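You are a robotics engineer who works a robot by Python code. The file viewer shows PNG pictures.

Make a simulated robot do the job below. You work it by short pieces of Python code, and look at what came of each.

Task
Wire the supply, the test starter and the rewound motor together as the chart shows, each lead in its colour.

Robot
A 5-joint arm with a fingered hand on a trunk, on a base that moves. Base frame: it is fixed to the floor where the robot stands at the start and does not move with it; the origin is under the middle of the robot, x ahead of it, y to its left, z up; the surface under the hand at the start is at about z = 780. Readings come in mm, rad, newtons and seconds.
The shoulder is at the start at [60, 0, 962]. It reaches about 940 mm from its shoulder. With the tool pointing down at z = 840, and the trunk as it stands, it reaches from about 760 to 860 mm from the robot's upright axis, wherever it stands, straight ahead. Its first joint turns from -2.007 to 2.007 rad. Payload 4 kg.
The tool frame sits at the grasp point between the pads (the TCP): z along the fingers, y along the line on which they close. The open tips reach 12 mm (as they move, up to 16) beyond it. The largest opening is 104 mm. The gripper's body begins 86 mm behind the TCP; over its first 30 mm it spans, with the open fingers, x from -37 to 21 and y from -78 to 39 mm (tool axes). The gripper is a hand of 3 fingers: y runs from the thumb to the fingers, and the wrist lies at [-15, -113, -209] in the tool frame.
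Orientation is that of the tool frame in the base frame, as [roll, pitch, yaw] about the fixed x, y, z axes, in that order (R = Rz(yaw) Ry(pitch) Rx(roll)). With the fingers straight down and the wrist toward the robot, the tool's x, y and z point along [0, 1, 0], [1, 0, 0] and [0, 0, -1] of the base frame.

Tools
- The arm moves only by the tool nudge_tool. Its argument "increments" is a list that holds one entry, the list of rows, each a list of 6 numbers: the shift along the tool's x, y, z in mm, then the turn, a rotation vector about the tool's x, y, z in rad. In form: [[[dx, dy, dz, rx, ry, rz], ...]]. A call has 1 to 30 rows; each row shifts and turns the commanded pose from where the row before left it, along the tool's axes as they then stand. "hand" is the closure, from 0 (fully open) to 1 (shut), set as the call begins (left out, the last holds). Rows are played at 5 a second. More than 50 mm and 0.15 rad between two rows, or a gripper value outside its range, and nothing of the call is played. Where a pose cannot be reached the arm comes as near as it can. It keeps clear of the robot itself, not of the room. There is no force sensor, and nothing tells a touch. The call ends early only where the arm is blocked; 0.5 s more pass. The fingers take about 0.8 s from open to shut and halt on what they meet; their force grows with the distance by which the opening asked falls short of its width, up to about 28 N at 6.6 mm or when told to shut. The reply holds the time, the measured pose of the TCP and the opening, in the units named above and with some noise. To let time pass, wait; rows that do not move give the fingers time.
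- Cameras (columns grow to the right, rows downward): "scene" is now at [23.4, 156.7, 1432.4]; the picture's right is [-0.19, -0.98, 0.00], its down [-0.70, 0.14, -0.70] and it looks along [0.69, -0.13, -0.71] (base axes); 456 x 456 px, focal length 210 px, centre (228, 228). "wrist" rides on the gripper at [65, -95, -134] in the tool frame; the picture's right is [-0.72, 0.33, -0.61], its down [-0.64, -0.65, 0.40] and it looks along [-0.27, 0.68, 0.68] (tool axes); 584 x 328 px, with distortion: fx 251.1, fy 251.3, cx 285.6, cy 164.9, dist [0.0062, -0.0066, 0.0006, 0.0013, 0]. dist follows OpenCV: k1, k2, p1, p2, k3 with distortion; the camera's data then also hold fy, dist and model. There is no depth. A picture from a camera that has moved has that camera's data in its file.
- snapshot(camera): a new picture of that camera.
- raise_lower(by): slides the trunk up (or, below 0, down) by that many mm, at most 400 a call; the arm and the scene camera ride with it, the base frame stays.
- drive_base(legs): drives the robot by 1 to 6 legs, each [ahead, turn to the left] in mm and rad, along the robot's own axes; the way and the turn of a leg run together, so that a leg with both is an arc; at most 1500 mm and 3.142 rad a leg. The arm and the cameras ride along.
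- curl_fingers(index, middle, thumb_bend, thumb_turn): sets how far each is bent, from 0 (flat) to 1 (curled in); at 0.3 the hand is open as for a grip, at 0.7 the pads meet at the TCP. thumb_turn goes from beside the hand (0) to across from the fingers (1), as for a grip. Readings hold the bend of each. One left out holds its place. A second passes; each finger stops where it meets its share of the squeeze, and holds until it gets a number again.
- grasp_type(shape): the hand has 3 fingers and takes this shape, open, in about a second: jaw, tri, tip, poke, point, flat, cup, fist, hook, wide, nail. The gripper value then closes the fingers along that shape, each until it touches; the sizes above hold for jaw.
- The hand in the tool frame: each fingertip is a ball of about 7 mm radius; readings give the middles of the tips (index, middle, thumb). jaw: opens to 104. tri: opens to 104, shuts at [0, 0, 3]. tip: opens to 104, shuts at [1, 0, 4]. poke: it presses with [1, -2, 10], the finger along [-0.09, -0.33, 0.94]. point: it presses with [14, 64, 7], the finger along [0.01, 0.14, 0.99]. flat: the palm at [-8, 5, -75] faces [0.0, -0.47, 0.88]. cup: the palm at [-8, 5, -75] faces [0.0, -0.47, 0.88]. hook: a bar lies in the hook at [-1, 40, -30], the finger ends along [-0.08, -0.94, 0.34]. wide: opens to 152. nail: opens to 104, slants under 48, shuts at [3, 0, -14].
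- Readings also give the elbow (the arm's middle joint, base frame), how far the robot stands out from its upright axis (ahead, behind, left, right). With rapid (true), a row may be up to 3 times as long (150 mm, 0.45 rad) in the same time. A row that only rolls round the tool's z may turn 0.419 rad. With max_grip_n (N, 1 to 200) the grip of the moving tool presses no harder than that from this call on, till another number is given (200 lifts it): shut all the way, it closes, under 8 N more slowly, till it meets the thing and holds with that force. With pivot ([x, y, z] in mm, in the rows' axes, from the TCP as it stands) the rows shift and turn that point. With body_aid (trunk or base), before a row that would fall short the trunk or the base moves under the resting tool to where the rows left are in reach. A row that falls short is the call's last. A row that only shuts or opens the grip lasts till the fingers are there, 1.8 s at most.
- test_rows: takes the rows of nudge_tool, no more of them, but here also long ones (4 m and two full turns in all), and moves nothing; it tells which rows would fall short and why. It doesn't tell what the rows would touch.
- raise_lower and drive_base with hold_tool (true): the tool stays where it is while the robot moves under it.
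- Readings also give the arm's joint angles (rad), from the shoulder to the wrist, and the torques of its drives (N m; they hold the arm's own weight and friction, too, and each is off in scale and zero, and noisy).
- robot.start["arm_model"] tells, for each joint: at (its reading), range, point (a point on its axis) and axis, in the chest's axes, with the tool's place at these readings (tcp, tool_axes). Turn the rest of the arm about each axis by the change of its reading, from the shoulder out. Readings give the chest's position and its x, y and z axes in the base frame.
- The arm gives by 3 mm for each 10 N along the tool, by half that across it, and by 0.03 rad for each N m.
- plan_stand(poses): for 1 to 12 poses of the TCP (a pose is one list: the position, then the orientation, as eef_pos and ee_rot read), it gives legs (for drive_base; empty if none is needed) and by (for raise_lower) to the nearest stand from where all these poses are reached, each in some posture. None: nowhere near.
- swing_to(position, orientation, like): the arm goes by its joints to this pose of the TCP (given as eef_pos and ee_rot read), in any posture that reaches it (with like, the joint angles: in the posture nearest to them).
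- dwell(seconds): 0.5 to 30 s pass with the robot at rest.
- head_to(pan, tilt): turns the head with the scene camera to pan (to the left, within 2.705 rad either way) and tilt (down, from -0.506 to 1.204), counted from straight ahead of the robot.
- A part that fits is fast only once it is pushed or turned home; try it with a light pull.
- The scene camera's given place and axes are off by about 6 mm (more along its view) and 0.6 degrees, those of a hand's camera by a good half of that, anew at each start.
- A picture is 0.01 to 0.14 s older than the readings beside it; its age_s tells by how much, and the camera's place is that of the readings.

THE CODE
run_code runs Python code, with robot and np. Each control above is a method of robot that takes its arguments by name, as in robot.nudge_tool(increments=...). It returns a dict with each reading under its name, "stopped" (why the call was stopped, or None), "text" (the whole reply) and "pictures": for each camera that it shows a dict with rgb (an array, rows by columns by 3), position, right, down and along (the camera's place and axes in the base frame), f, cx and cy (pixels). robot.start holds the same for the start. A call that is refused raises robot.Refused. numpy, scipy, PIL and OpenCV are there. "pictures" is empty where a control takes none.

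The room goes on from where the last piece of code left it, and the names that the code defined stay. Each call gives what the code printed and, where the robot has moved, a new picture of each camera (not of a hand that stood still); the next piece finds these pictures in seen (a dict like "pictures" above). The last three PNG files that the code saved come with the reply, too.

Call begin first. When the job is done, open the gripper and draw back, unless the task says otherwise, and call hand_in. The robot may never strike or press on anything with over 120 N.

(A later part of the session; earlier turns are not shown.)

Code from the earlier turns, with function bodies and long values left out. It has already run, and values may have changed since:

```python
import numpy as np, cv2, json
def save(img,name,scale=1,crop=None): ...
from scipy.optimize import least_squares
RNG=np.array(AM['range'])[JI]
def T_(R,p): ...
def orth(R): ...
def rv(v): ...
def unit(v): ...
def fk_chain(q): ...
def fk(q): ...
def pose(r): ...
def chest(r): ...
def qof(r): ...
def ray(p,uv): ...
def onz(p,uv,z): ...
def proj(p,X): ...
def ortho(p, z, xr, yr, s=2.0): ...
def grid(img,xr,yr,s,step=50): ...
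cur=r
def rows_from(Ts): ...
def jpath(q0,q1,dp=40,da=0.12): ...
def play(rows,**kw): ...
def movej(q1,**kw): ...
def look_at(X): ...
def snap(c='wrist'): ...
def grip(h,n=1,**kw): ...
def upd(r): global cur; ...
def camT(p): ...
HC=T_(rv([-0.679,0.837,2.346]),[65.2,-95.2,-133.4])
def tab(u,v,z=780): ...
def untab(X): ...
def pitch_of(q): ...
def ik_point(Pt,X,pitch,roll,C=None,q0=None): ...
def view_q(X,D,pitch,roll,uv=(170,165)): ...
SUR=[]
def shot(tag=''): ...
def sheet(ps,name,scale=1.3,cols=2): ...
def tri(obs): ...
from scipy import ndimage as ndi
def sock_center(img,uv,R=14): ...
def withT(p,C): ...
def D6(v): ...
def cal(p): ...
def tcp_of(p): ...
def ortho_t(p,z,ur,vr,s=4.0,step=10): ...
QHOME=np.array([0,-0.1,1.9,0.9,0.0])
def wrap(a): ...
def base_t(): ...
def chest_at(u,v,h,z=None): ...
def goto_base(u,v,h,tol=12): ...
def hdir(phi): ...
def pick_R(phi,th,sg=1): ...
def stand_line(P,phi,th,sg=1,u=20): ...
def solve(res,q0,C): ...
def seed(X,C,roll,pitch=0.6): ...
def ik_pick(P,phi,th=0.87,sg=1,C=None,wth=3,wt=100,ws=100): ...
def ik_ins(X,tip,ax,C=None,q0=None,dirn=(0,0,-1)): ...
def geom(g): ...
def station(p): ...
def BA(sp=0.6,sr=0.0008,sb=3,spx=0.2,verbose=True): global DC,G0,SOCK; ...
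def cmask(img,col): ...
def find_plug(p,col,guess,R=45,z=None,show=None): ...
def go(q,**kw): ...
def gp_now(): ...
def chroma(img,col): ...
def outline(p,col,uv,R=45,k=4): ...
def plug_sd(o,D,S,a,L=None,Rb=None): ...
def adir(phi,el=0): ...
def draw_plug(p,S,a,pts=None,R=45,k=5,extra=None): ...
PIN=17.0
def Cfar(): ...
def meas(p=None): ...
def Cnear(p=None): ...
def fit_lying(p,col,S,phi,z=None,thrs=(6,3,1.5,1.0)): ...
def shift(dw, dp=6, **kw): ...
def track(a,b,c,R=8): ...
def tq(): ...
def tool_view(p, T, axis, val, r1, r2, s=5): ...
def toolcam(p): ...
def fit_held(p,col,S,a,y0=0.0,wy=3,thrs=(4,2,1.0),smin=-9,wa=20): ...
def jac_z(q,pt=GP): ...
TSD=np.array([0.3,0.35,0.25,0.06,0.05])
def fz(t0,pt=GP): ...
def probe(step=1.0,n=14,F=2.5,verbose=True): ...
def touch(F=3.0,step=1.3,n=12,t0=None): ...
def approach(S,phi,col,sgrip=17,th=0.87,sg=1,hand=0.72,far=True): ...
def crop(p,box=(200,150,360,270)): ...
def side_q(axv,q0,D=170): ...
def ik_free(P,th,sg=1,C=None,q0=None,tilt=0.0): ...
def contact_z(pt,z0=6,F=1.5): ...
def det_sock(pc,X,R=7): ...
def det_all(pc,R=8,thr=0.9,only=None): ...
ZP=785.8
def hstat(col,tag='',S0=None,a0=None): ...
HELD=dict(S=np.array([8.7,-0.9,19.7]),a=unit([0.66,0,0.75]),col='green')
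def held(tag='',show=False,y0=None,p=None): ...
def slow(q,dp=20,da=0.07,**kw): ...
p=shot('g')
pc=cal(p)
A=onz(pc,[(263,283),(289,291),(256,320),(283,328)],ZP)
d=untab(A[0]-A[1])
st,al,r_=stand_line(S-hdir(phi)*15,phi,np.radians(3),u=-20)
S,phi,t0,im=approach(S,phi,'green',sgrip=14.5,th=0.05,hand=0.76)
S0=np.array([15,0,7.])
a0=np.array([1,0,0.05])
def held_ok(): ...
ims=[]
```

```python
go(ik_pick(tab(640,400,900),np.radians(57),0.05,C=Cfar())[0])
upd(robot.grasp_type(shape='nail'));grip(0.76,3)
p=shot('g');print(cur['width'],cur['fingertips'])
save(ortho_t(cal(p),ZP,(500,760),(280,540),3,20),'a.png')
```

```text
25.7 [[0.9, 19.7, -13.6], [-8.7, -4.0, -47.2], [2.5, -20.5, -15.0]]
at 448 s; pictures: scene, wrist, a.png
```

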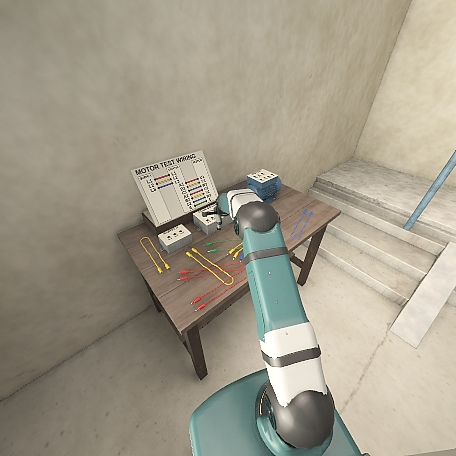

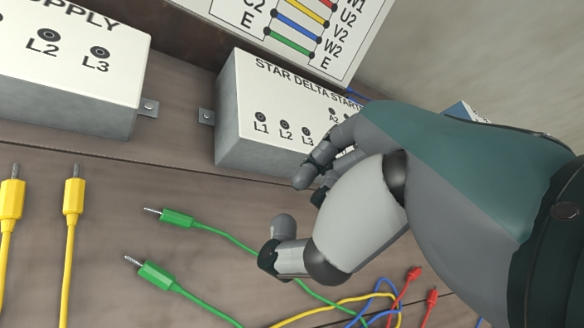

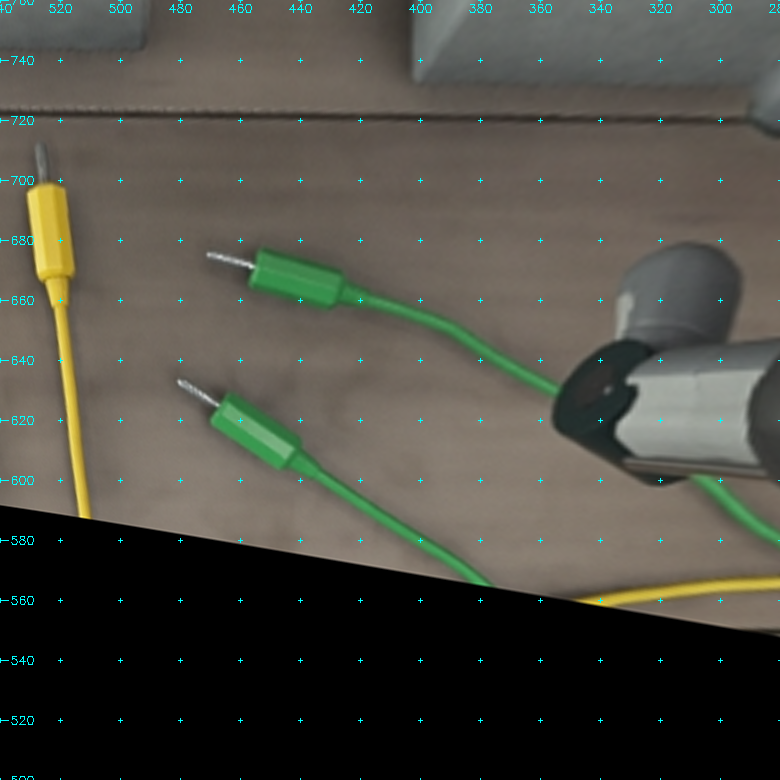

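```python
def overview(targets,name='a.png',ur=(380,900),vr=(-250,790),s=1.5):
    acc=None
    for X,D,pitch,roll in targets:
        q,e=view_q(X,D,pitch,roll,(150,165))
        if e>1: print('unreach',e)
        go(q);p=shot('ov');im=ortho_hand(p,ur,vr,s)
        acc=im if acc is None else np.where((acc.sum(2)==0)[...,None],im,acc)
    save(grid(acc,ur,vr,s,50),name);return acc
HANDPOLY=np.array([[245,262],[255,215],[268,205],[275,180],[310,130],[350,100],[375,92],[584,135],[584,328],[455,328],[408,240],[345,285],[315,292],[268,290]],np.int32)
def ortho_hand(p,ur,vr,s,z=None):
    pc=cal(p);pc['rgb']=np.maximum(p['rgb'],1).copy();cv2.fillPoly(pc['rgb'],[HANDPOLY],(0,0,0))
    im=ortho_t(pc,783 if z is None else z,ur,vr,s,0);m=ndi.binary_dilation(im.sum(2)==0,iterations=2);im[m]=0;return im
overview([(tab(560,520,780),380,1.2,0.0),(tab(540,250,780),420,1.1,0.0)]);
```

```text
at 451 s; pictures: scene, wrist, a.png
```

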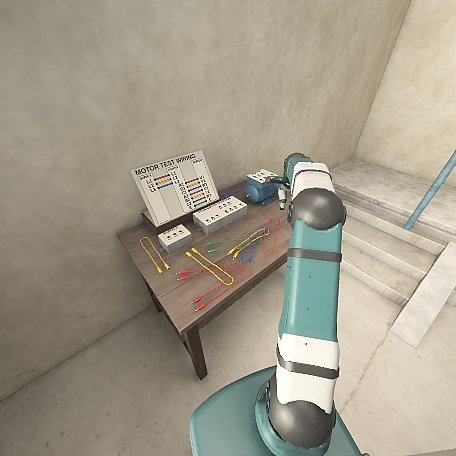

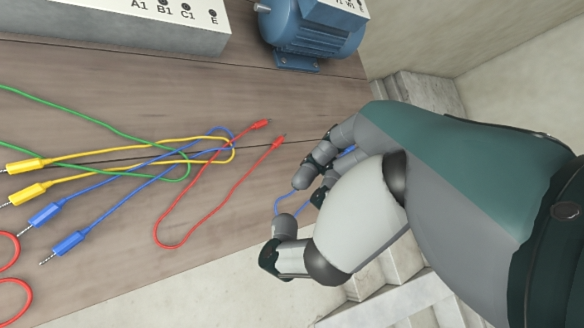

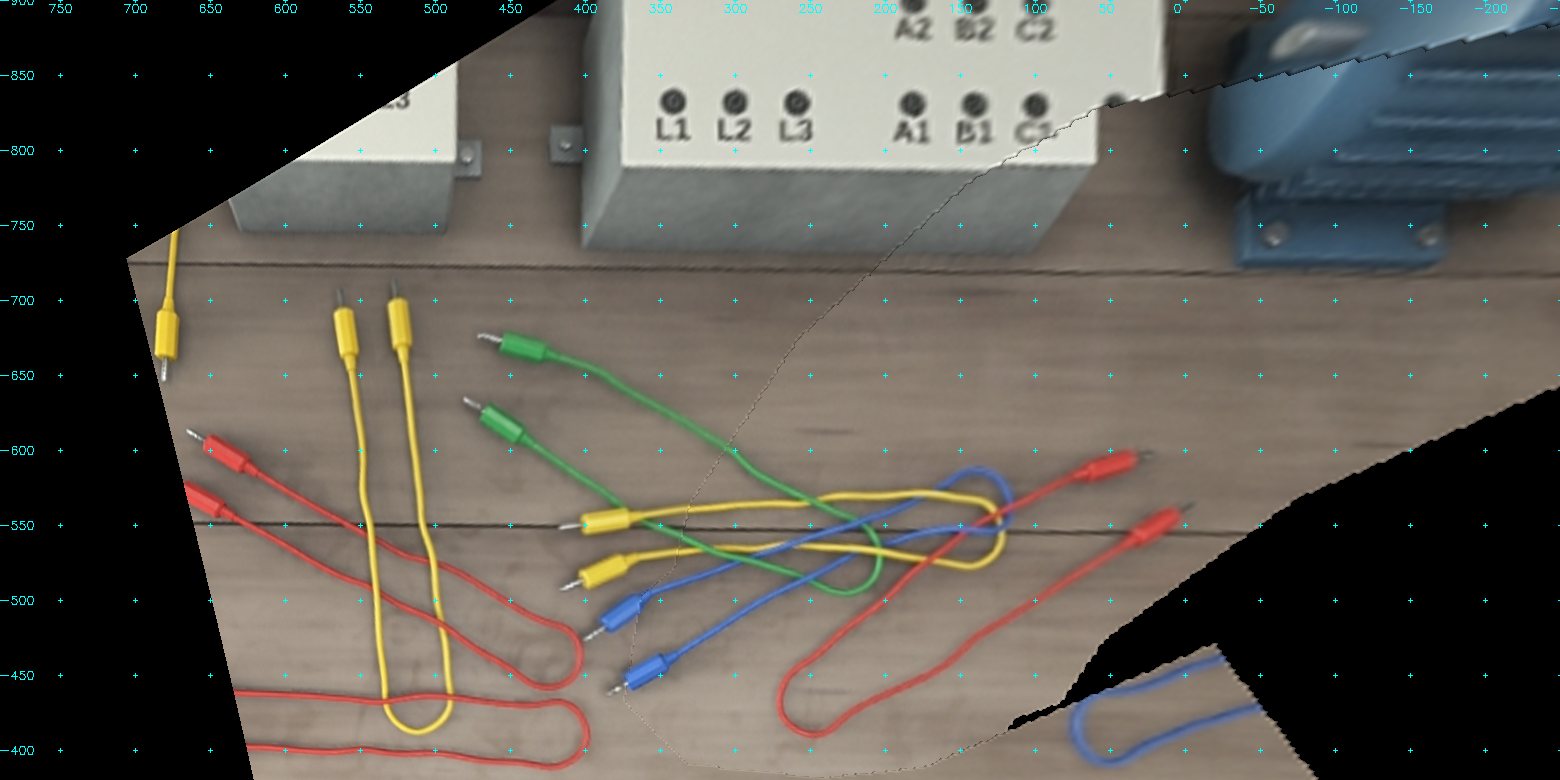

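```python
GP_TIP=np.array([0.5,0,3.5]);GP_NAIL=np.array([2.5,-0.5,-14.3]);GP=GP_NAIL.copy()
def ik_point(Pt,X,pitch,roll,C=None,q0=None):
    C=chest(cur) if C is None else C
    def mk(v): return np.array([v[0],v[1],v[2],pitch+2.4958-0.9251-v[1]-v[2],roll])
    f=lambda v:(C@fk(mk(v))@np.r_[Pt,1])[:3]-X
    Xc=(np.linalg.inv(C)@np.r_[X,1])[:3]
    s=least_squares(f,[np.clip(-np.arctan2(Xc[1],Xc[0]-60),-1.9,1.9),0.4,1.5],bounds=(RNG[:3,0],RNG[:3,1]))
    q=mk(s.x)
    return q,np.linalg.norm(s.fun)+(1000 if abs(q[3])>2.0 else 0)
def fz(t0,pt=None):
    J=jac_z(qof(cur),GP if pt is None else pt);w=J/TSD**2
    return float(-(w@(tq()-t0))/(w@J))
def approach(S,phi,col,sgrip=17,th=0.87,sg=1,hand=0.72,far=True,zlow=795):
    P=S-hdir(phi)*sgrip
    if far: go(ik_pick(P+[0,0,100]-hdir(phi)*40*sg,phi,th,sg,C=Cfar())[0],hand=hand)
    go(ik_pick(P+[0,0,32]-hdir(phi)*40*sg,phi,th,sg,C=Cfar())[0],hand=hand)
    p=shot('pick');S,phi,im=fit_lying(p,col,S,phi,z=ZP);P=S-hdir(phi)*sgrip
    go(ik_pick(P+[0,0,28],phi,th,sg,C=Cnear(p))[0]);t0=tq()
    q,info=ik_pick(np.r_[P[:2],zlow],phi,th,sg,C=Cnear());print(info);go(q)
    return S,phi,t0,im
S,phi,t0,im=approach(tab(624,467,ZP),np.radians(55),'green',sgrip=14.5,th=0.05,hand=0.8)
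touch(3.0,t0=t0);ims=[]
S0=np.array([17,0,-11.]);a0=np.array([1,0,0.05])
ims.append(hstat('green','open',S0,a0))
grip(1.0,8,max_grip_n=5);ims.append(hstat('green','shut',S0,a0))
upd(robot.dwell(seconds=1.5));ims.append(hstat('green','wait',S0,a0))
shift([0,0,8],dp=8);ims.append(hstat('green','lift',S0,a0))
for k in range(2):
    upd(robot.dwell(seconds=1));ims.append(hstat('green','wait',S0,a0))
    shift([0,0,8],dp=8);ims.append(hstat('green','lift',S0,a0))
sheet(ims,'a.png',4,4)
```

```text
fit green [623.954 467.663 785.8  ] phi 55.9 n 135 rms 0.20
{'err': np.float64(0.0), 'skew': np.float64(0.0), 'tilt': np.float64(-0.0), 'th': np.float64(6.8), 'sg': np.float64(1.0)}
touch z 787.3 F 3.8
open 458.4 w 20.8 S [ 17.639   0.058 -13.635] th 10.6 z 788.2 [[2.5, 17.6, -13.8], [-8.5, -3.0, -48.3], [3.1, -18.5, -14.9]] F 3.8
shut 460.3 w 8.7 S [ 18.228  -0.96  -10.659] th 10.1 z 786.0 [[3.9, 9.9, -14.5], [-9.1, -3.4, -56.1], [3.1, -13.7, -15.7]] F 4.1
wait 461.9 w 8.6 S [ 18.194  -0.894 -10.56 ] th 10.0 z 785.9 [[3.9, 9.9, -14.5], [-9.1, -3.4, -56.7], [3.1, -13.7, -15.7]] F 4.2
lift 462.6 w 8.4 S [ 18.209  -0.954 -10.474] th 10.0 z 792.2 [[3.2, 10.6, -13.3], [-9.1, -3.4, -56.7], [3.1, -13.7, -15.7]] F 0.7
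wait 464.0 w 8.4 S [ 18.316  -1.113 -10.936] th 7.9 z 792.3 [[3.2, 10.6, -13.3], [-9.1, -3.4, -56.7], [3.1, -13.7, -15.7]] F 0.3
lift 464.6 w 8.4 S [ 18.251  -1.036 -10.952] th 7.7 z 801.0 [[3.2, 10.6, -13.3], [-9.1, -3.4, -56.7], [3.1, -13.7, -15.7]] F 0.3
wait 465.9 w 7.9 S [ 18.223  -0.898 -10.868] th 4.7 z 801.1 [[3.5, 10.4, -14.7], [-9.1, -3.4, -56.7], [2.8, -14.1, -14.7]] F 0.5
lift 466.6 w 7.9 S [ 18.251  -0.974 -10.957] th 4.6 z 807.5 [[3.5, 10.4, -14.7], [-9.1, -3.4, -56.7], [2.8, -14.1, -14.7]] F 0.4
at 467 s; pictures: scene, wrist, a.png
```

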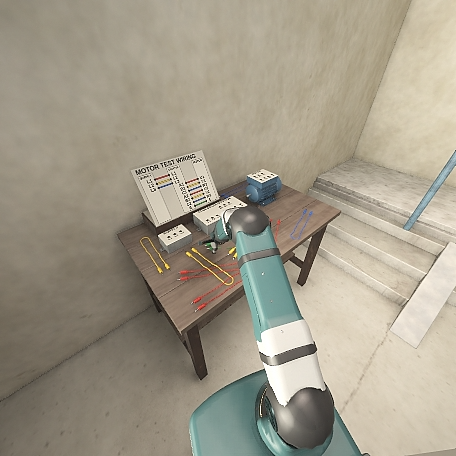

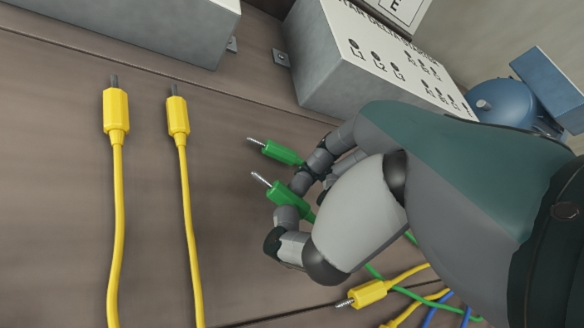

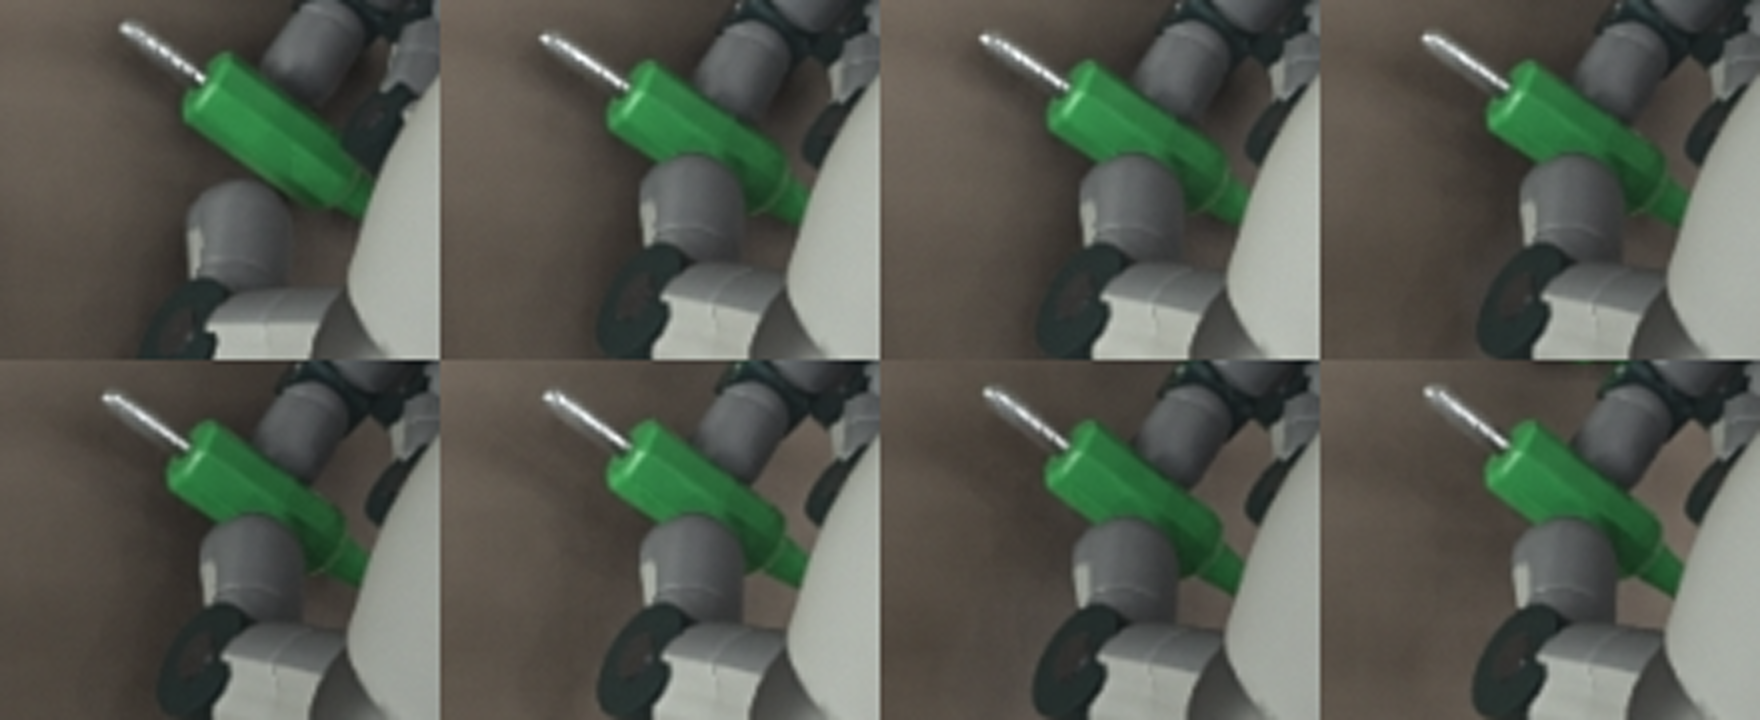

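```python
ims=[]
for F in [10,16,22,200]:
    grip(1.0,5,max_grip_n=F);upd(robot.dwell(seconds=1));ims.append(hstat('green','F%d'%F,S0,a0))
    if not held_ok(): break
sheet(ims,'a.png',4,4)
```

```text
F10 470.0 w 7.2 S [ 18.247  -0.81  -11.059] th 6.8 z 807.4 [[3.5, 10.4, -14.7], [-9.3, -1.9, -58.3], [2.6, -13.2, -15.0]] F 0.7
F16 472.1 w 6.8 S [ 18.258  -0.82  -11.035] th 7.1 z 807.3 [[3.2, 8.9, -14.2], [-8.6, -2.1, -59.0], [3.2, -12.6, -14.4]] F 0.5
F22 474.2 w 6.0 S [ 18.337  -0.909 -10.732] th 7.4 z 807.1 [[3.6, 8.9, -13.9], [-8.6, -2.1, -59.0], [2.7, -12.1, -16.7]] F 0.5
F200 476.3 w 6.0 S [ 18.52   -0.913 -11.716] th 5.3 z 808.1 [[2.7, 8.2, -13.4], [-8.6, -2.1, -59.0], [2.7, -12.1, -16.7]] F 0.4
at 476 s; pictures: scene, wrist, a.png
```

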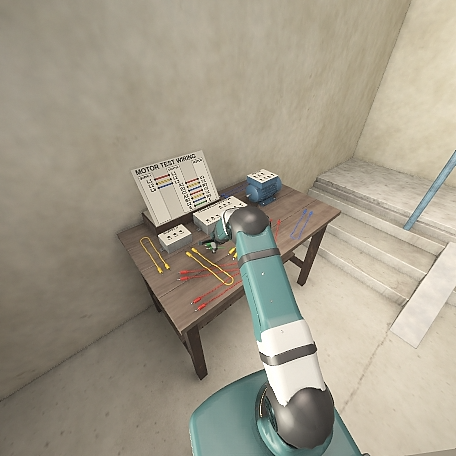

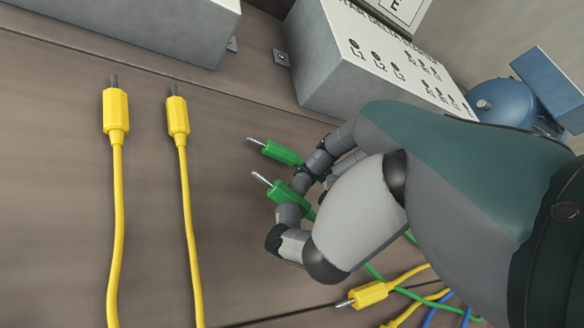

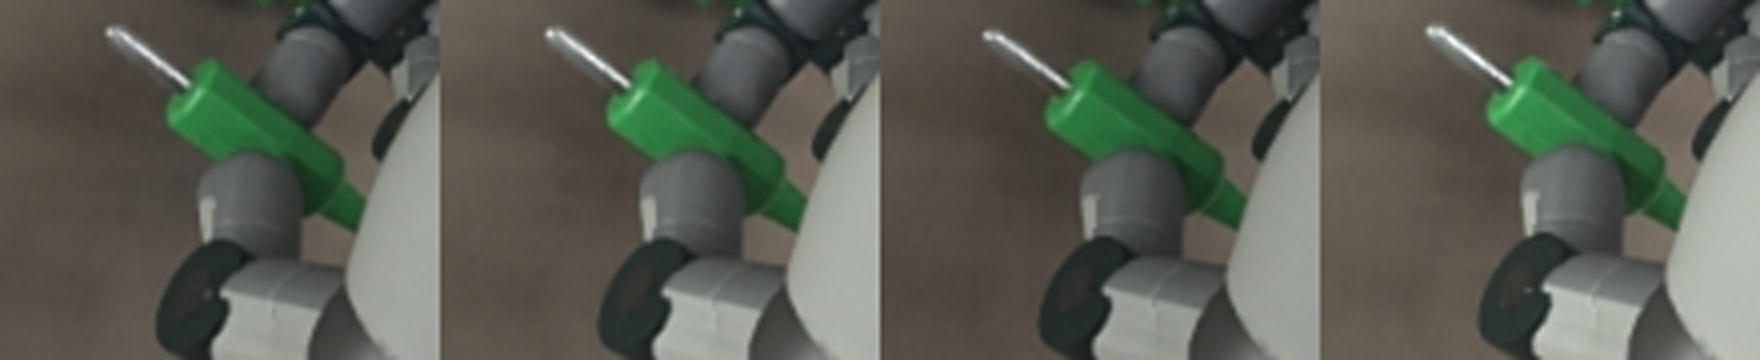

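```python
HELD.update(S=np.array([18.4,-0.9,-11.5]),a=unit([1,0,0.1]))
def fit_held(p,col,S,a,y0=0.0,wy=3,thrs=(4,2,1.0),smin=-9,wa=20,sg=15):
    pc=toolcam(p);x=np.r_[S,np.arctan2(a[2],a[0]),np.arcsin(a[1])]
    A=lambda x:np.array([np.cos(x[3])*np.cos(x[4]),np.sin(x[4]),np.sin(x[3])*np.cos(x[4])])
    for thr in thrs:
        pts=outline(pc,col,proj(pc,x[:3]-A(x)*12)[0],R=40);sd,s_=plug_sd(pc['position'],ray(pc,pts),x[:3],A(x))
        u=pts[(np.abs(sd)<thr)&(s_>smin)];D=ray(pc,u)
        s=least_squares(lambda x:np.r_[plug_sd(pc['position'],D,x[:3],A(x))[0],wy*((x[:3]-sg*A(x))[1]-y0),wa*x[4]],x,loss='soft_l1',f_scale=0.3);x=s.x
    return x[:3],A(x),draw_plug(pc,x[:3],A(x),u,k=5,extra=np.array(p['r']['fingertips'])[[0,2]])
def held(tag='',show=False,y0=None,p=None):
    a=p or shot(tag);ft=np.array(cur['fingertips'])
    S1,a1,im=fit_held(a,HELD['col'],HELD['S'],HELD['a'],y0=HELD.get('y0',-1.5) if y0 is None else y0,smin=-36,thrs=(5,3,1.5,0.8))
    HELD.update(S=S1,a=a1,im=im,p=a);T=meas(a);aw=T[:3,:3]@a1
    print(tag,'w',cur['width'],'S',S1,'th %.1f ay %.1f'%(np.degrees(np.arctan2(a1[2],a1[0])),np.degrees(np.arcsin(a1[1]))),'tip',untab((T@np.r_[S1+PIN*a1,1])[:3]),'off-vert %.1f'%np.degrees(np.arccos(-aw[2])))
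    return im
ims=[]
for k in range(2):
    shift([0,0,50],dp=10)
    if not held_ok(): print('lost');break
    ims.append(held('up'))
if held_ok():
    q0=qof(cur);q1,e=ik_ins(tab(600,420,905),HELD['S']+PIN*HELD['a'],HELD['a'],C=Cfar());print(q0,q1,e,untab((Cfar()@fk(q1)@HC)[:3,3]))
    for t in [0.25,0.5,0.66,0.83,1.0]:
        slow(q0+(q1-q0)*t)
        if not held_ok(): print('lost');break
        ims.append(held('t%.2f'%t))
sheet(ims,'a.png',0.8,4)
save(snap('scene')['rgb'],'b.png',5,(130,160,330,300))
```

```text
up w 6.0 S [ 18.577  -1.131 -12.04 ] th 5.0 ay -0.1 tip [632.792 484.144 858.909] off-vert 91.9
up w 6.0 S [ 18.874  -1.402 -12.478] th 3.3 ay -0.9 tip [632.49  484.068 911.064] off-vert 93.6
[0.066 0.74  1.494 0.25  0.195] [ 0.049  0.809  1.898 -1.1   -1.524] 4.2024949405611874e-13 [458.999 483.387 881.17 ]
t0.25 w 6.0 S [ 18.476  -0.626 -11.8  ] th 3.4 ay -0.3 tip [631.128 472.497 886.473] off-vert 76.4
t0.50 w 6.0 S [ 17.858   0.351 -11.233] th 2.5 ay 0.0 tip [629.894 454.112 874.545] off-vert 54.3
t0.66 w 6.0 S [ 18.041  -0.599 -12.933] th -0.9 ay -1.2 tip [623.584 442.784 878.499] off-vert 40.9
t0.83 w 6.0 S [ 18.268  -2.705 -16.086] th -8.7 ay -5.0 tip [608.548 433.103 889.383] off-vert 28.6
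t1.00 w 6.0 S [ 17.943  -2.914 -15.945] th -9.3 ay -5.9 tip [593.648 423.622 906.363] off-vert 13.7
at 492 s; pictures: scene, wrist, a.png, b.png
```

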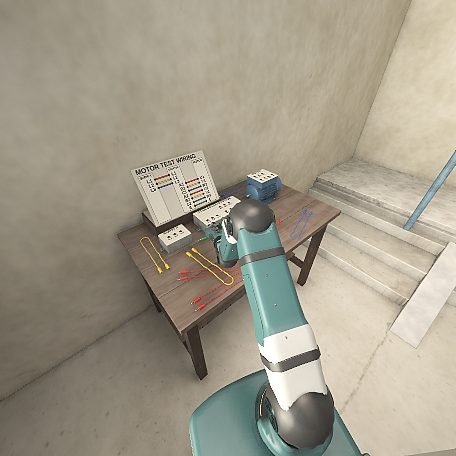

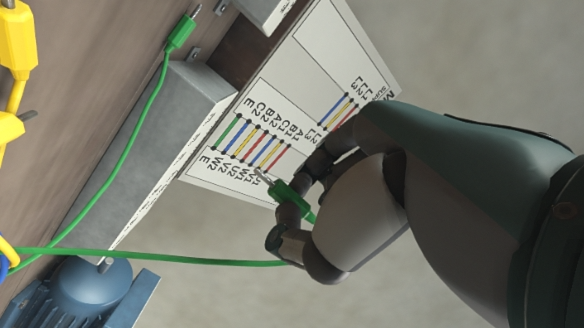

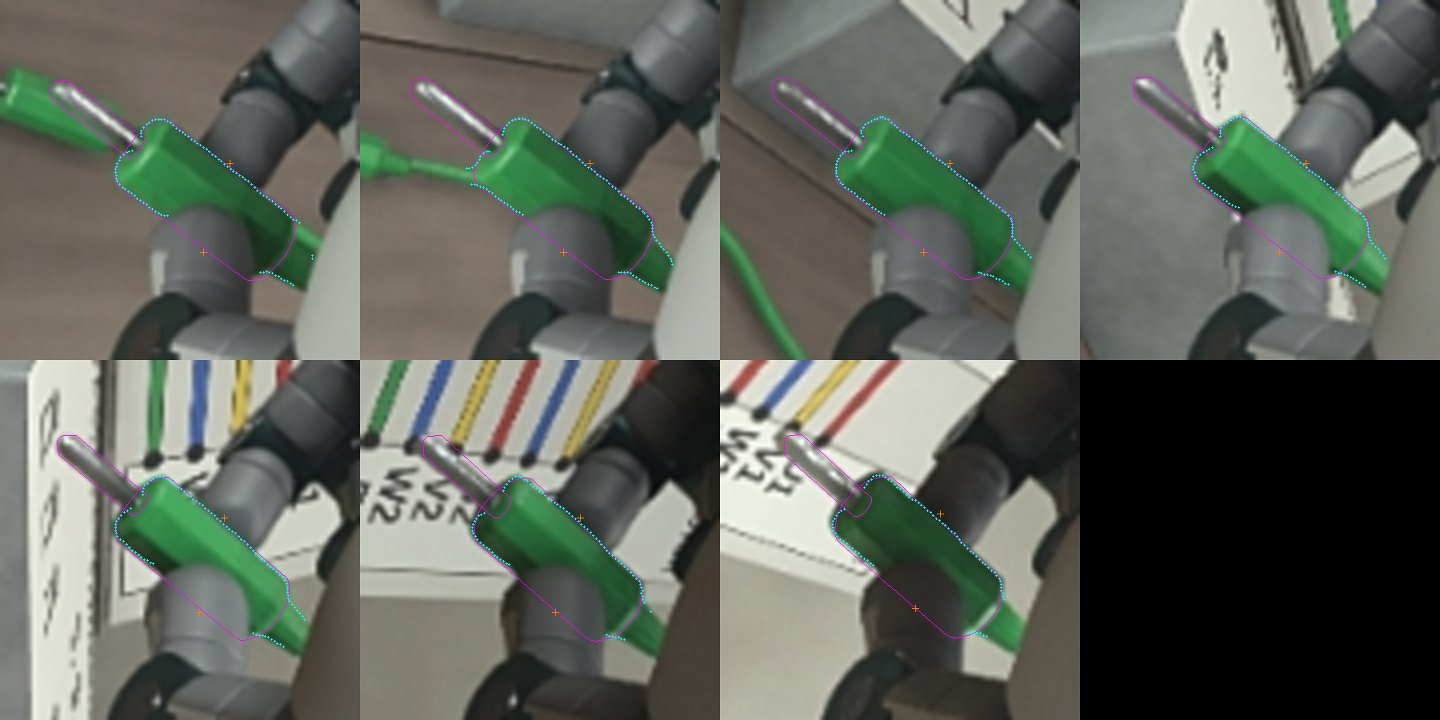

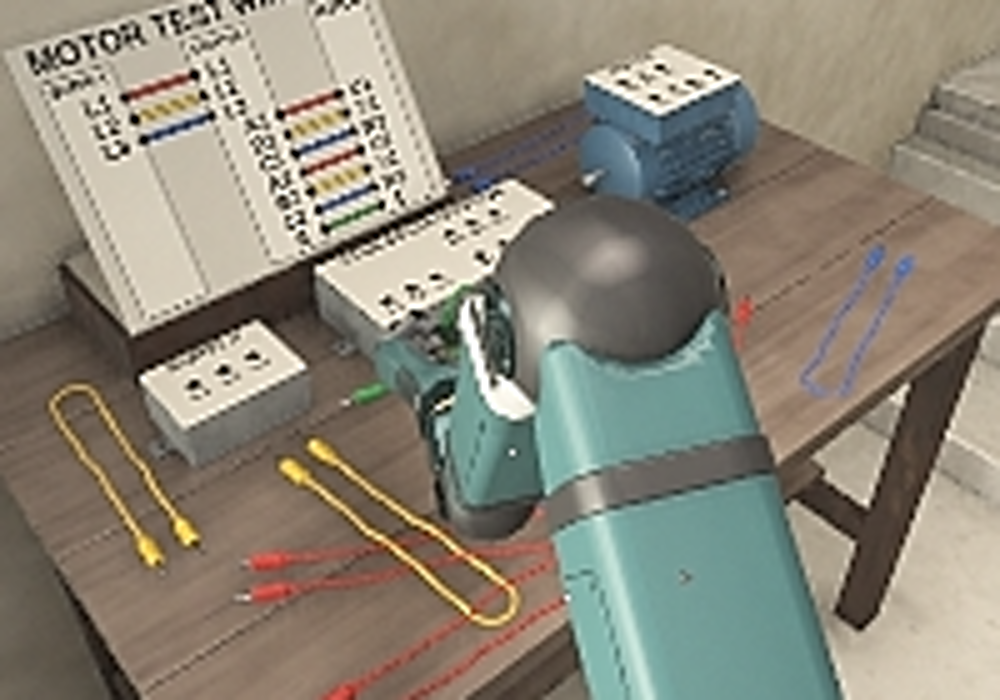

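```python
qb=qof(cur).copy()
slow(ik_pick(tab(600,400,880),np.radians(57),0.05,C=Cfar())[0]);held('back')
print(base_t(),qof(cur))
r=upd(robot.drive_base(legs=[[0,-0.4]],hold_tool=True));print(r['text'])
held('turn');print(base_t())
look_at(tab(600,350,800))
save(snap('scene')['rgb'],'b.png',5,(130,150,330,300))
```

```text
back w 6.0 S [ 18.58   -0.882 -12.314] th 2.4 ay -0.4 tip [617.144 428.157 879.91 ] off-vert 90.1
[-62.92  743.879  -0.369] [0.145 0.819 1.431 0.244 0.072]
time_s: 502.5
eef_pos: [696.4, 172.9, 866.5]
ee_rot: [-3.139, -0.05, 0.657]
width: 6.0
shape: nail
bend: [0.75, 1.0, 0.5, 1.0]
fingertips: [[3.6, 8.5, -14.0], [-8.6, -2.1, -59.0], [2.7, -12.1, -16.7]]
joint angles: [-0.028, 0.819, 0.0, 1.431, 0.0, 0.246, 0.082]
joint torques: [-1.25, -19.14, 0.7, -6.61, -0.01, -0.56, 0.0]
elbow: [407.8, 470.6, 1266.2]
trunk travel left (down, up): [-575.0, 415.0]
robot x, y, heading: [189.7, 723.9, -0.874]
stands out: [800.0, 286.0, 326.0, 326.0]
chest position: [190.6, 722.7, 1064.2]
chest axes: [[0.6395, -0.7688, -0.0001], [0.7688, 0.6395, -0.0002], [0.0002, 0.0, 1.0]]
head pan, tilt: [-0.339, 0.689]
cut short: leg 1
turn w 6.0 S [ 18.622  -0.942 -12.372] th 2.5 ay -0.4 tip [615.721 426.488 879.641] off-vert 90.4
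[-64.062 745.596  -0.532]
at 504 s; pictures: scene, wrist, b.png
```

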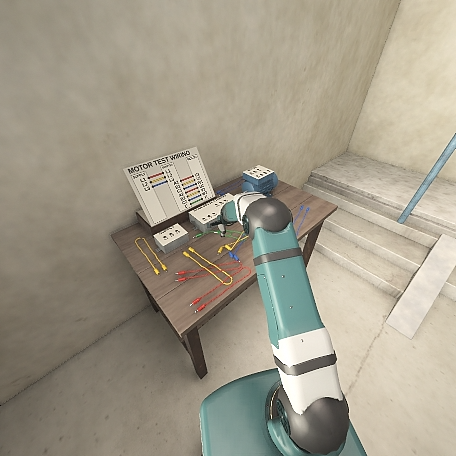

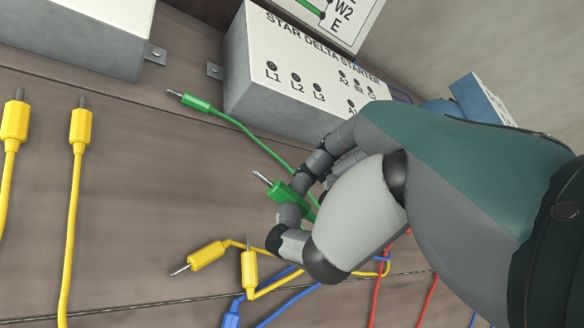

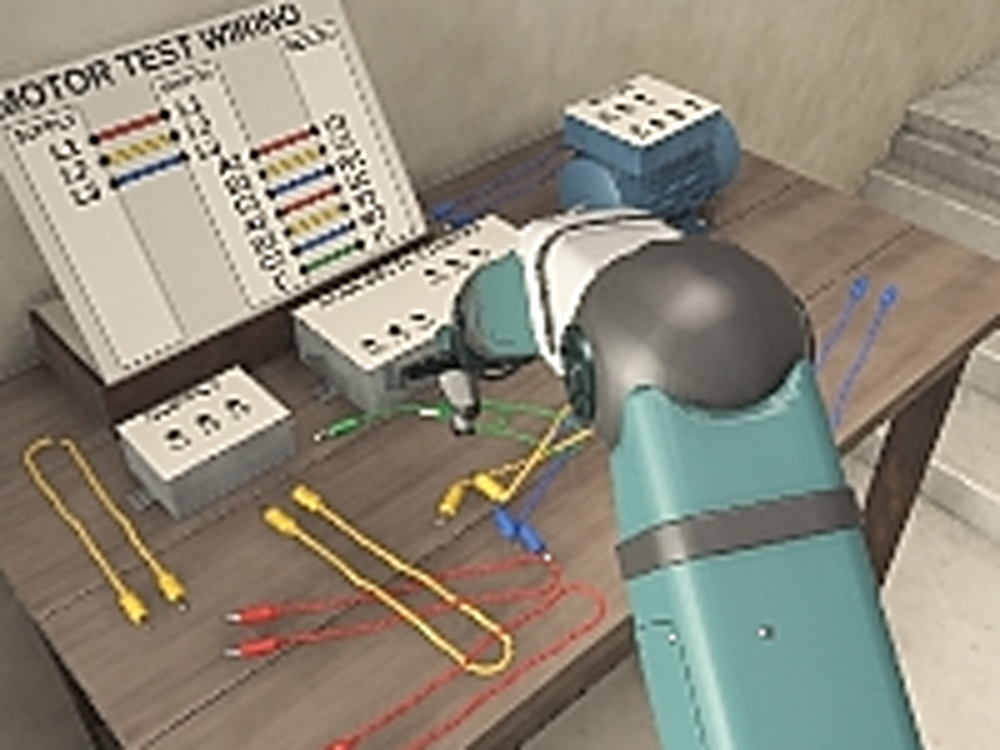

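```python
shift([0,0,60],dp=15);p=shot('ov')
a=ortho_hand(p,(420,820),(60,620),1.6);b=ortho_t(snap('scene'),783,(420,820),(60,620),1.6,50)
save(np.hstack([grid(a,(420,820),(60,620),1.6,50),b]),'a.png')
```

```text
at 505 s; pictures: scene, wrist, a.png
```

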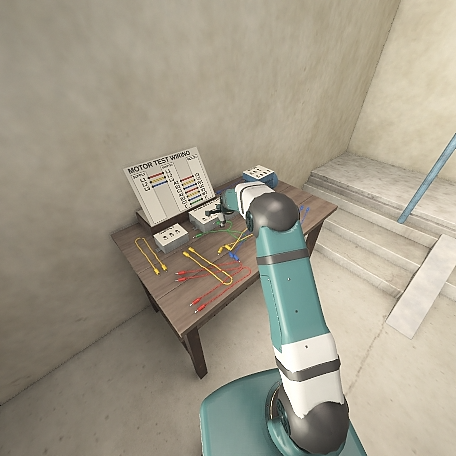

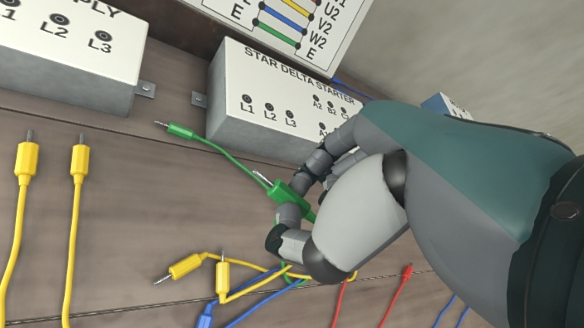

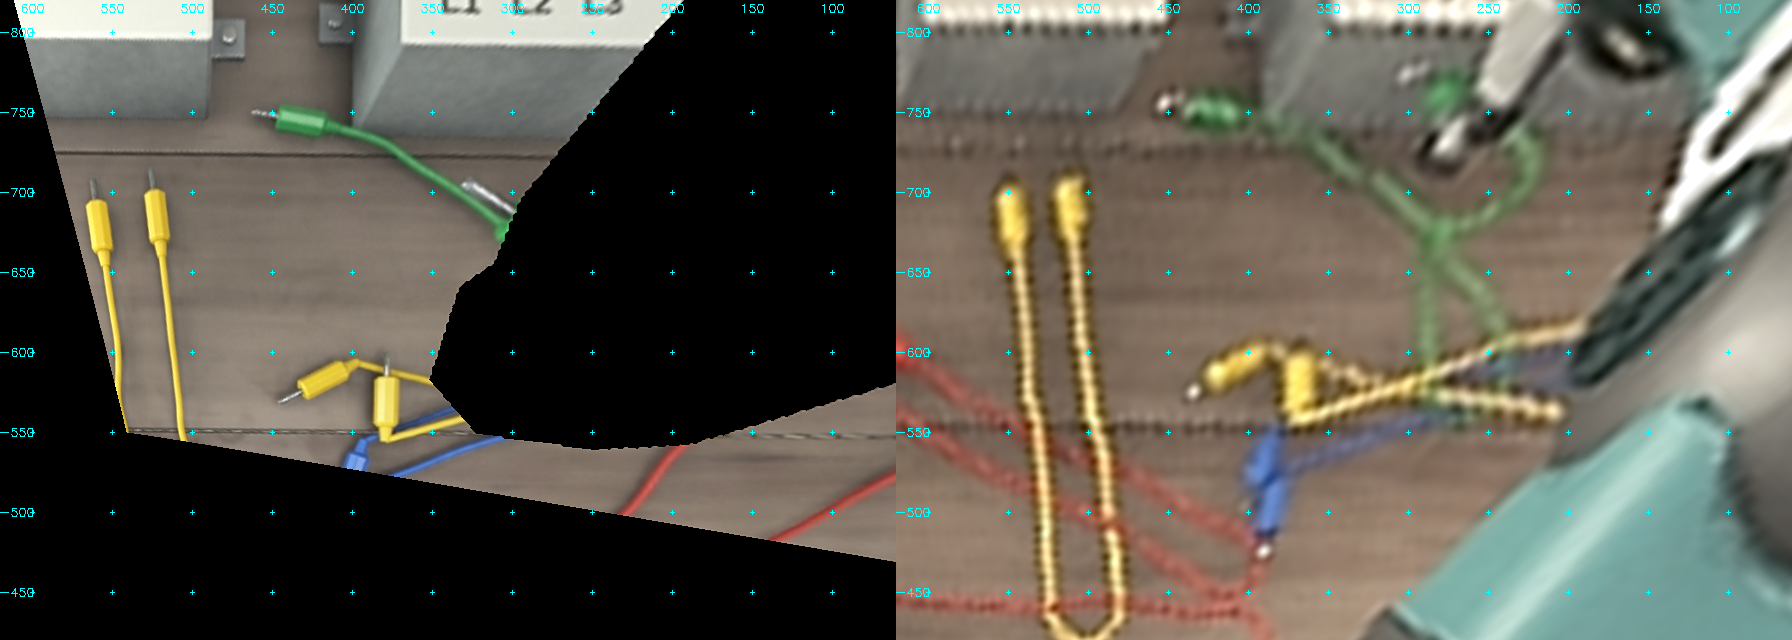

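```python
slow(ik_free(tab(610,200,930),0.05),dp=25);held('r')
p=SUR[-1];save(p['rgb'],'a.png',3,(60,80,400,328))
```

```text
r w 6.0 S [ 18.192  -0.334 -12.139] th 0.4 ay -0.9 tip [631.595 224.174 930.696] off-vert 92.5
at 508 s; pictures: scene, wrist, a.png
```

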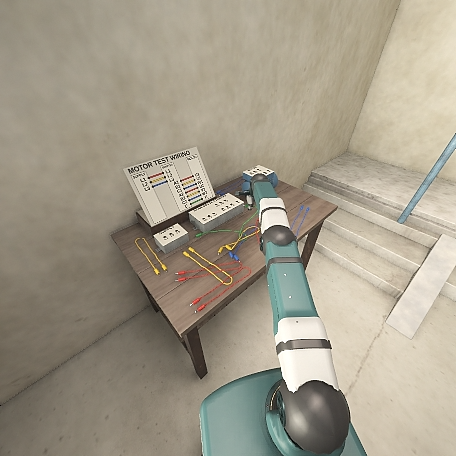

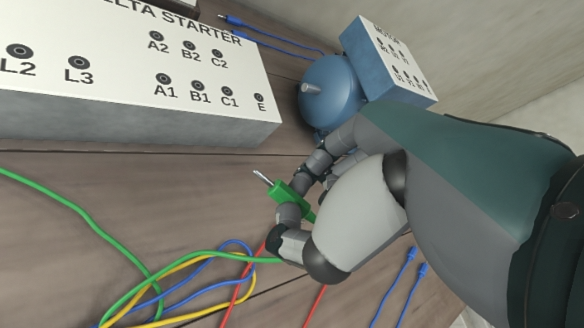

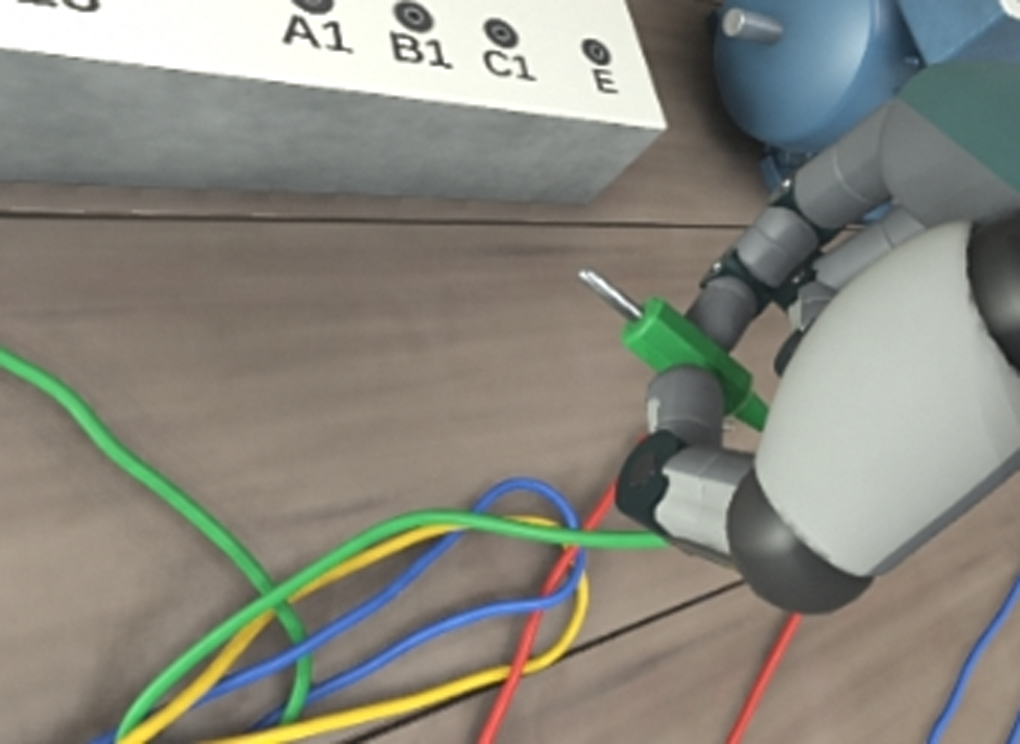

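```python
def keep(X,pitch=None,roll=None,**kw):
    q0=qof(cur);q,e=ik_point(GP,X,pitch_of(q0) if pitch is None else pitch,q0[4] if roll is None else roll,Cfar())
    if e>3: print('keep: short',e)
    return slow(q,dp=30,da=0.1)
def turn_hold(h,X):
    for k in range(30):
        d=wrap(h-base_t()[2])
        if abs(d)<0.012: break
        upd(robot.drive_base(legs=[[0,float(np.clip(d,-0.15,0.15))]],hold_tool=True))
        if k%3==2: keep(X)
    keep(X)
def base_hold(u,v,X0,X1=None,step=70,face=None):
    X1=X0 if X1 is None else X1
    b=base_t();d=np.array([u,v])-b[:2];L=np.linalg.norm(d);a=np.arctan2(d[1],d[0])
    al=[np.arctan2(*(untab(X)[:2]-B)[::-1]) for X,B in [(X0,b[:2]),(X1,np.array([u,v]))]]
    cost=lambda h:max(abs(wrap(x-h)) for x in al)
    if cost(a+np.pi)<cost(a): a=wrap(a+np.pi);L=-L
    print('heading',np.degrees(a),'J1 max',np.degrees(cost(a)))
    if cost(a)>1.85: print('NOT POSSIBLE');return False
    turn_hold(a,X0)
    n=int(np.ceil(abs(L)/step))
    for k in range(n):
        b=base_t();rem=float((np.array([u,v])-b[:2])@[np.cos(b[2]),np.sin(b[2])])
        r=upd(robot.drive_base(legs=[[rem/(n-k),0]]))
        keep(X0+(X1-X0)*(k+1)/n)
        if r['stopped']: break
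    b=base_t();print('base',b[:2],np.degrees(b[2]));return True
X=tab(610,200,930)
base_hold(35,300,X)
look_at(tab(650,200,830));held('r')
save(snap('scene')['rgb'],'b.png',5,(110,150,350,300))
```

```text
heading -77.46620068351558 J1 max 67.60039374043122
keep: short 3.009026986700306
keep: short 6.264128627582386
keep: short 7.089321168478812
base [ 38.507 299.139] -76.94823188606956
r w 6.3 S [ 18.459  -0.64  -12.761] th 1.0 ay -1.5 tip [616.302 231.804 932.267] off-vert 93.9
at 550 s; pictures: scene, wrist, b.png
```

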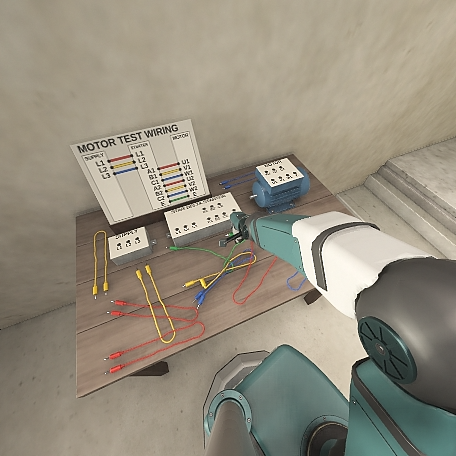

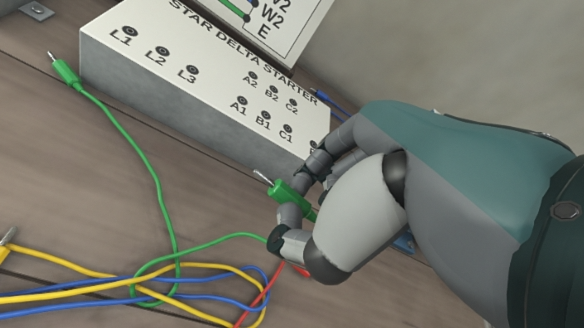

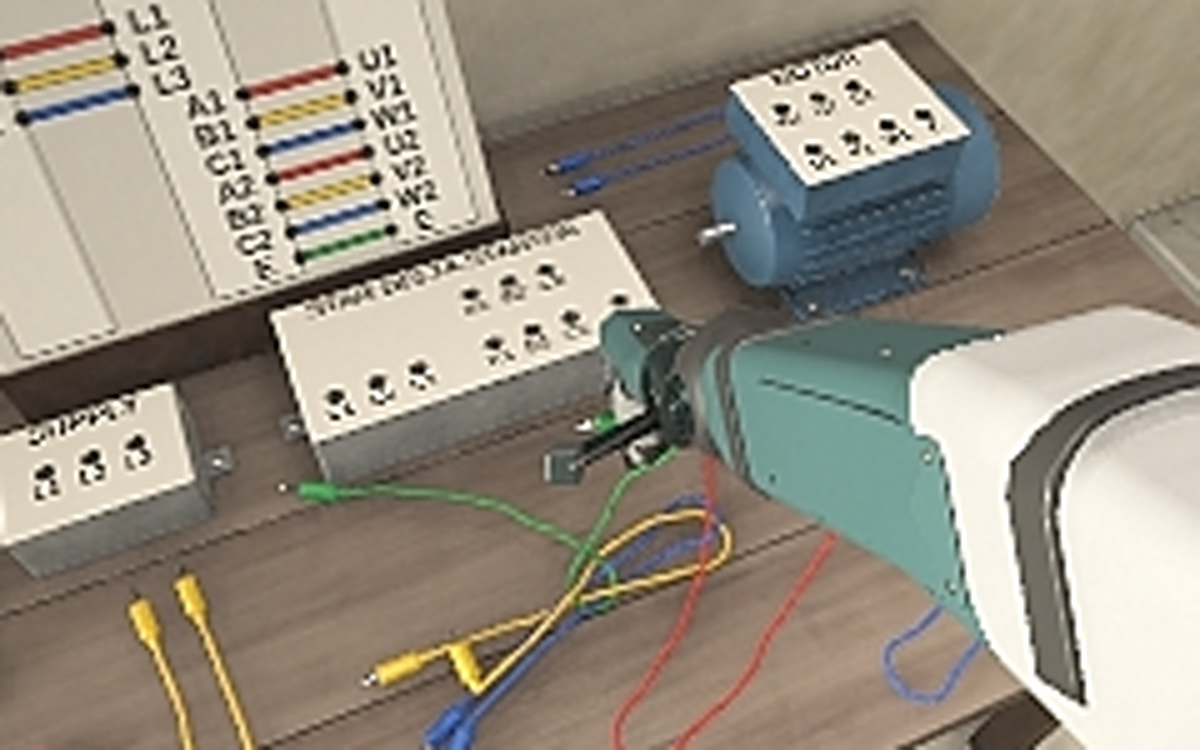

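```python
ims=[]
look_at(tab(600,250,900))
for X in [tab(620,170,1050),tab(620,150,1150),tab(620,130,1250)]:
    keep(X,pitch=0.7);upd(robot.dwell(seconds=0.7));ims.append(snap('scene')['rgb'][90:340,110:350])
    if not held_ok(): break
sheet(ims,'a.png',2.6,3)
```

```text
at 557 s; pictures: scene, wrist, a.png
```

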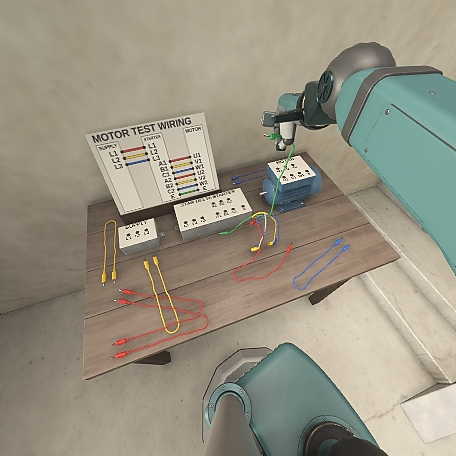

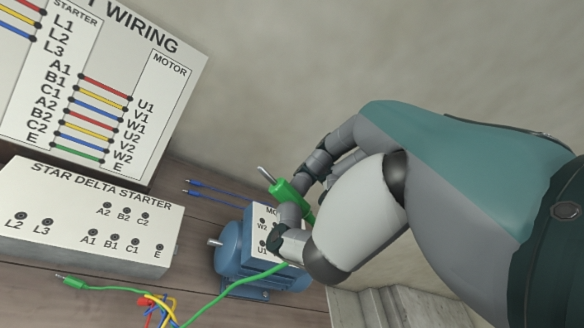

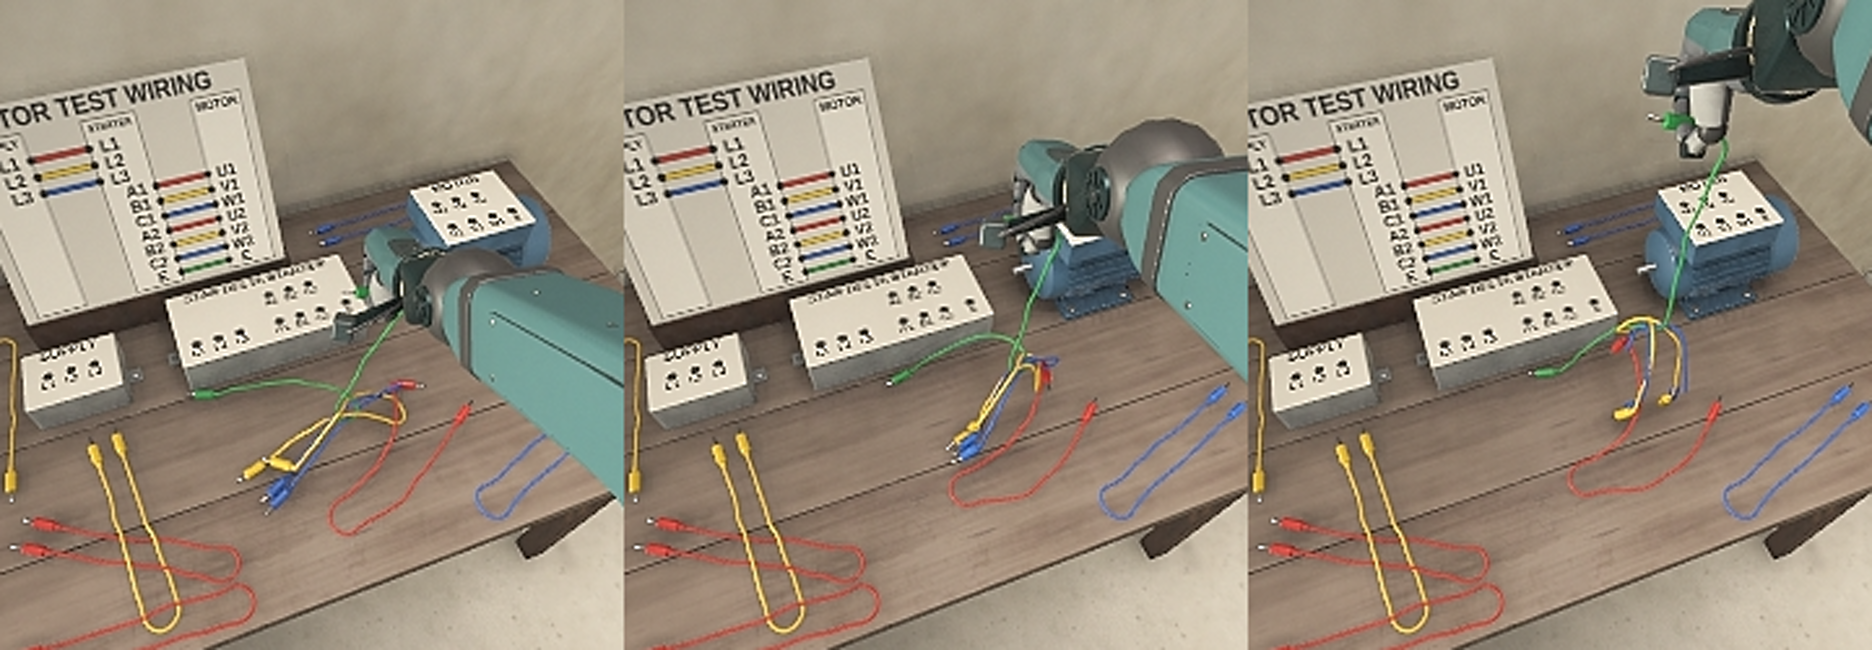

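```python
ims=[]
for X in [tab(600,230,1260),tab(600,260,1300),tab(600,260,1340)]:
    q,e=ik_point(GP,X,0.7,qof(cur)[4],Cfar());slow(q,dp=12);upd(robot.dwell(seconds=1.5));ims.append(snap('scene')['rgb'][140:320,130:330])
    if not held_ok(): break
sheet(ims,'a.png',3,3)
```

```text
at 571 s; pictures: scene, wrist, a.png
```

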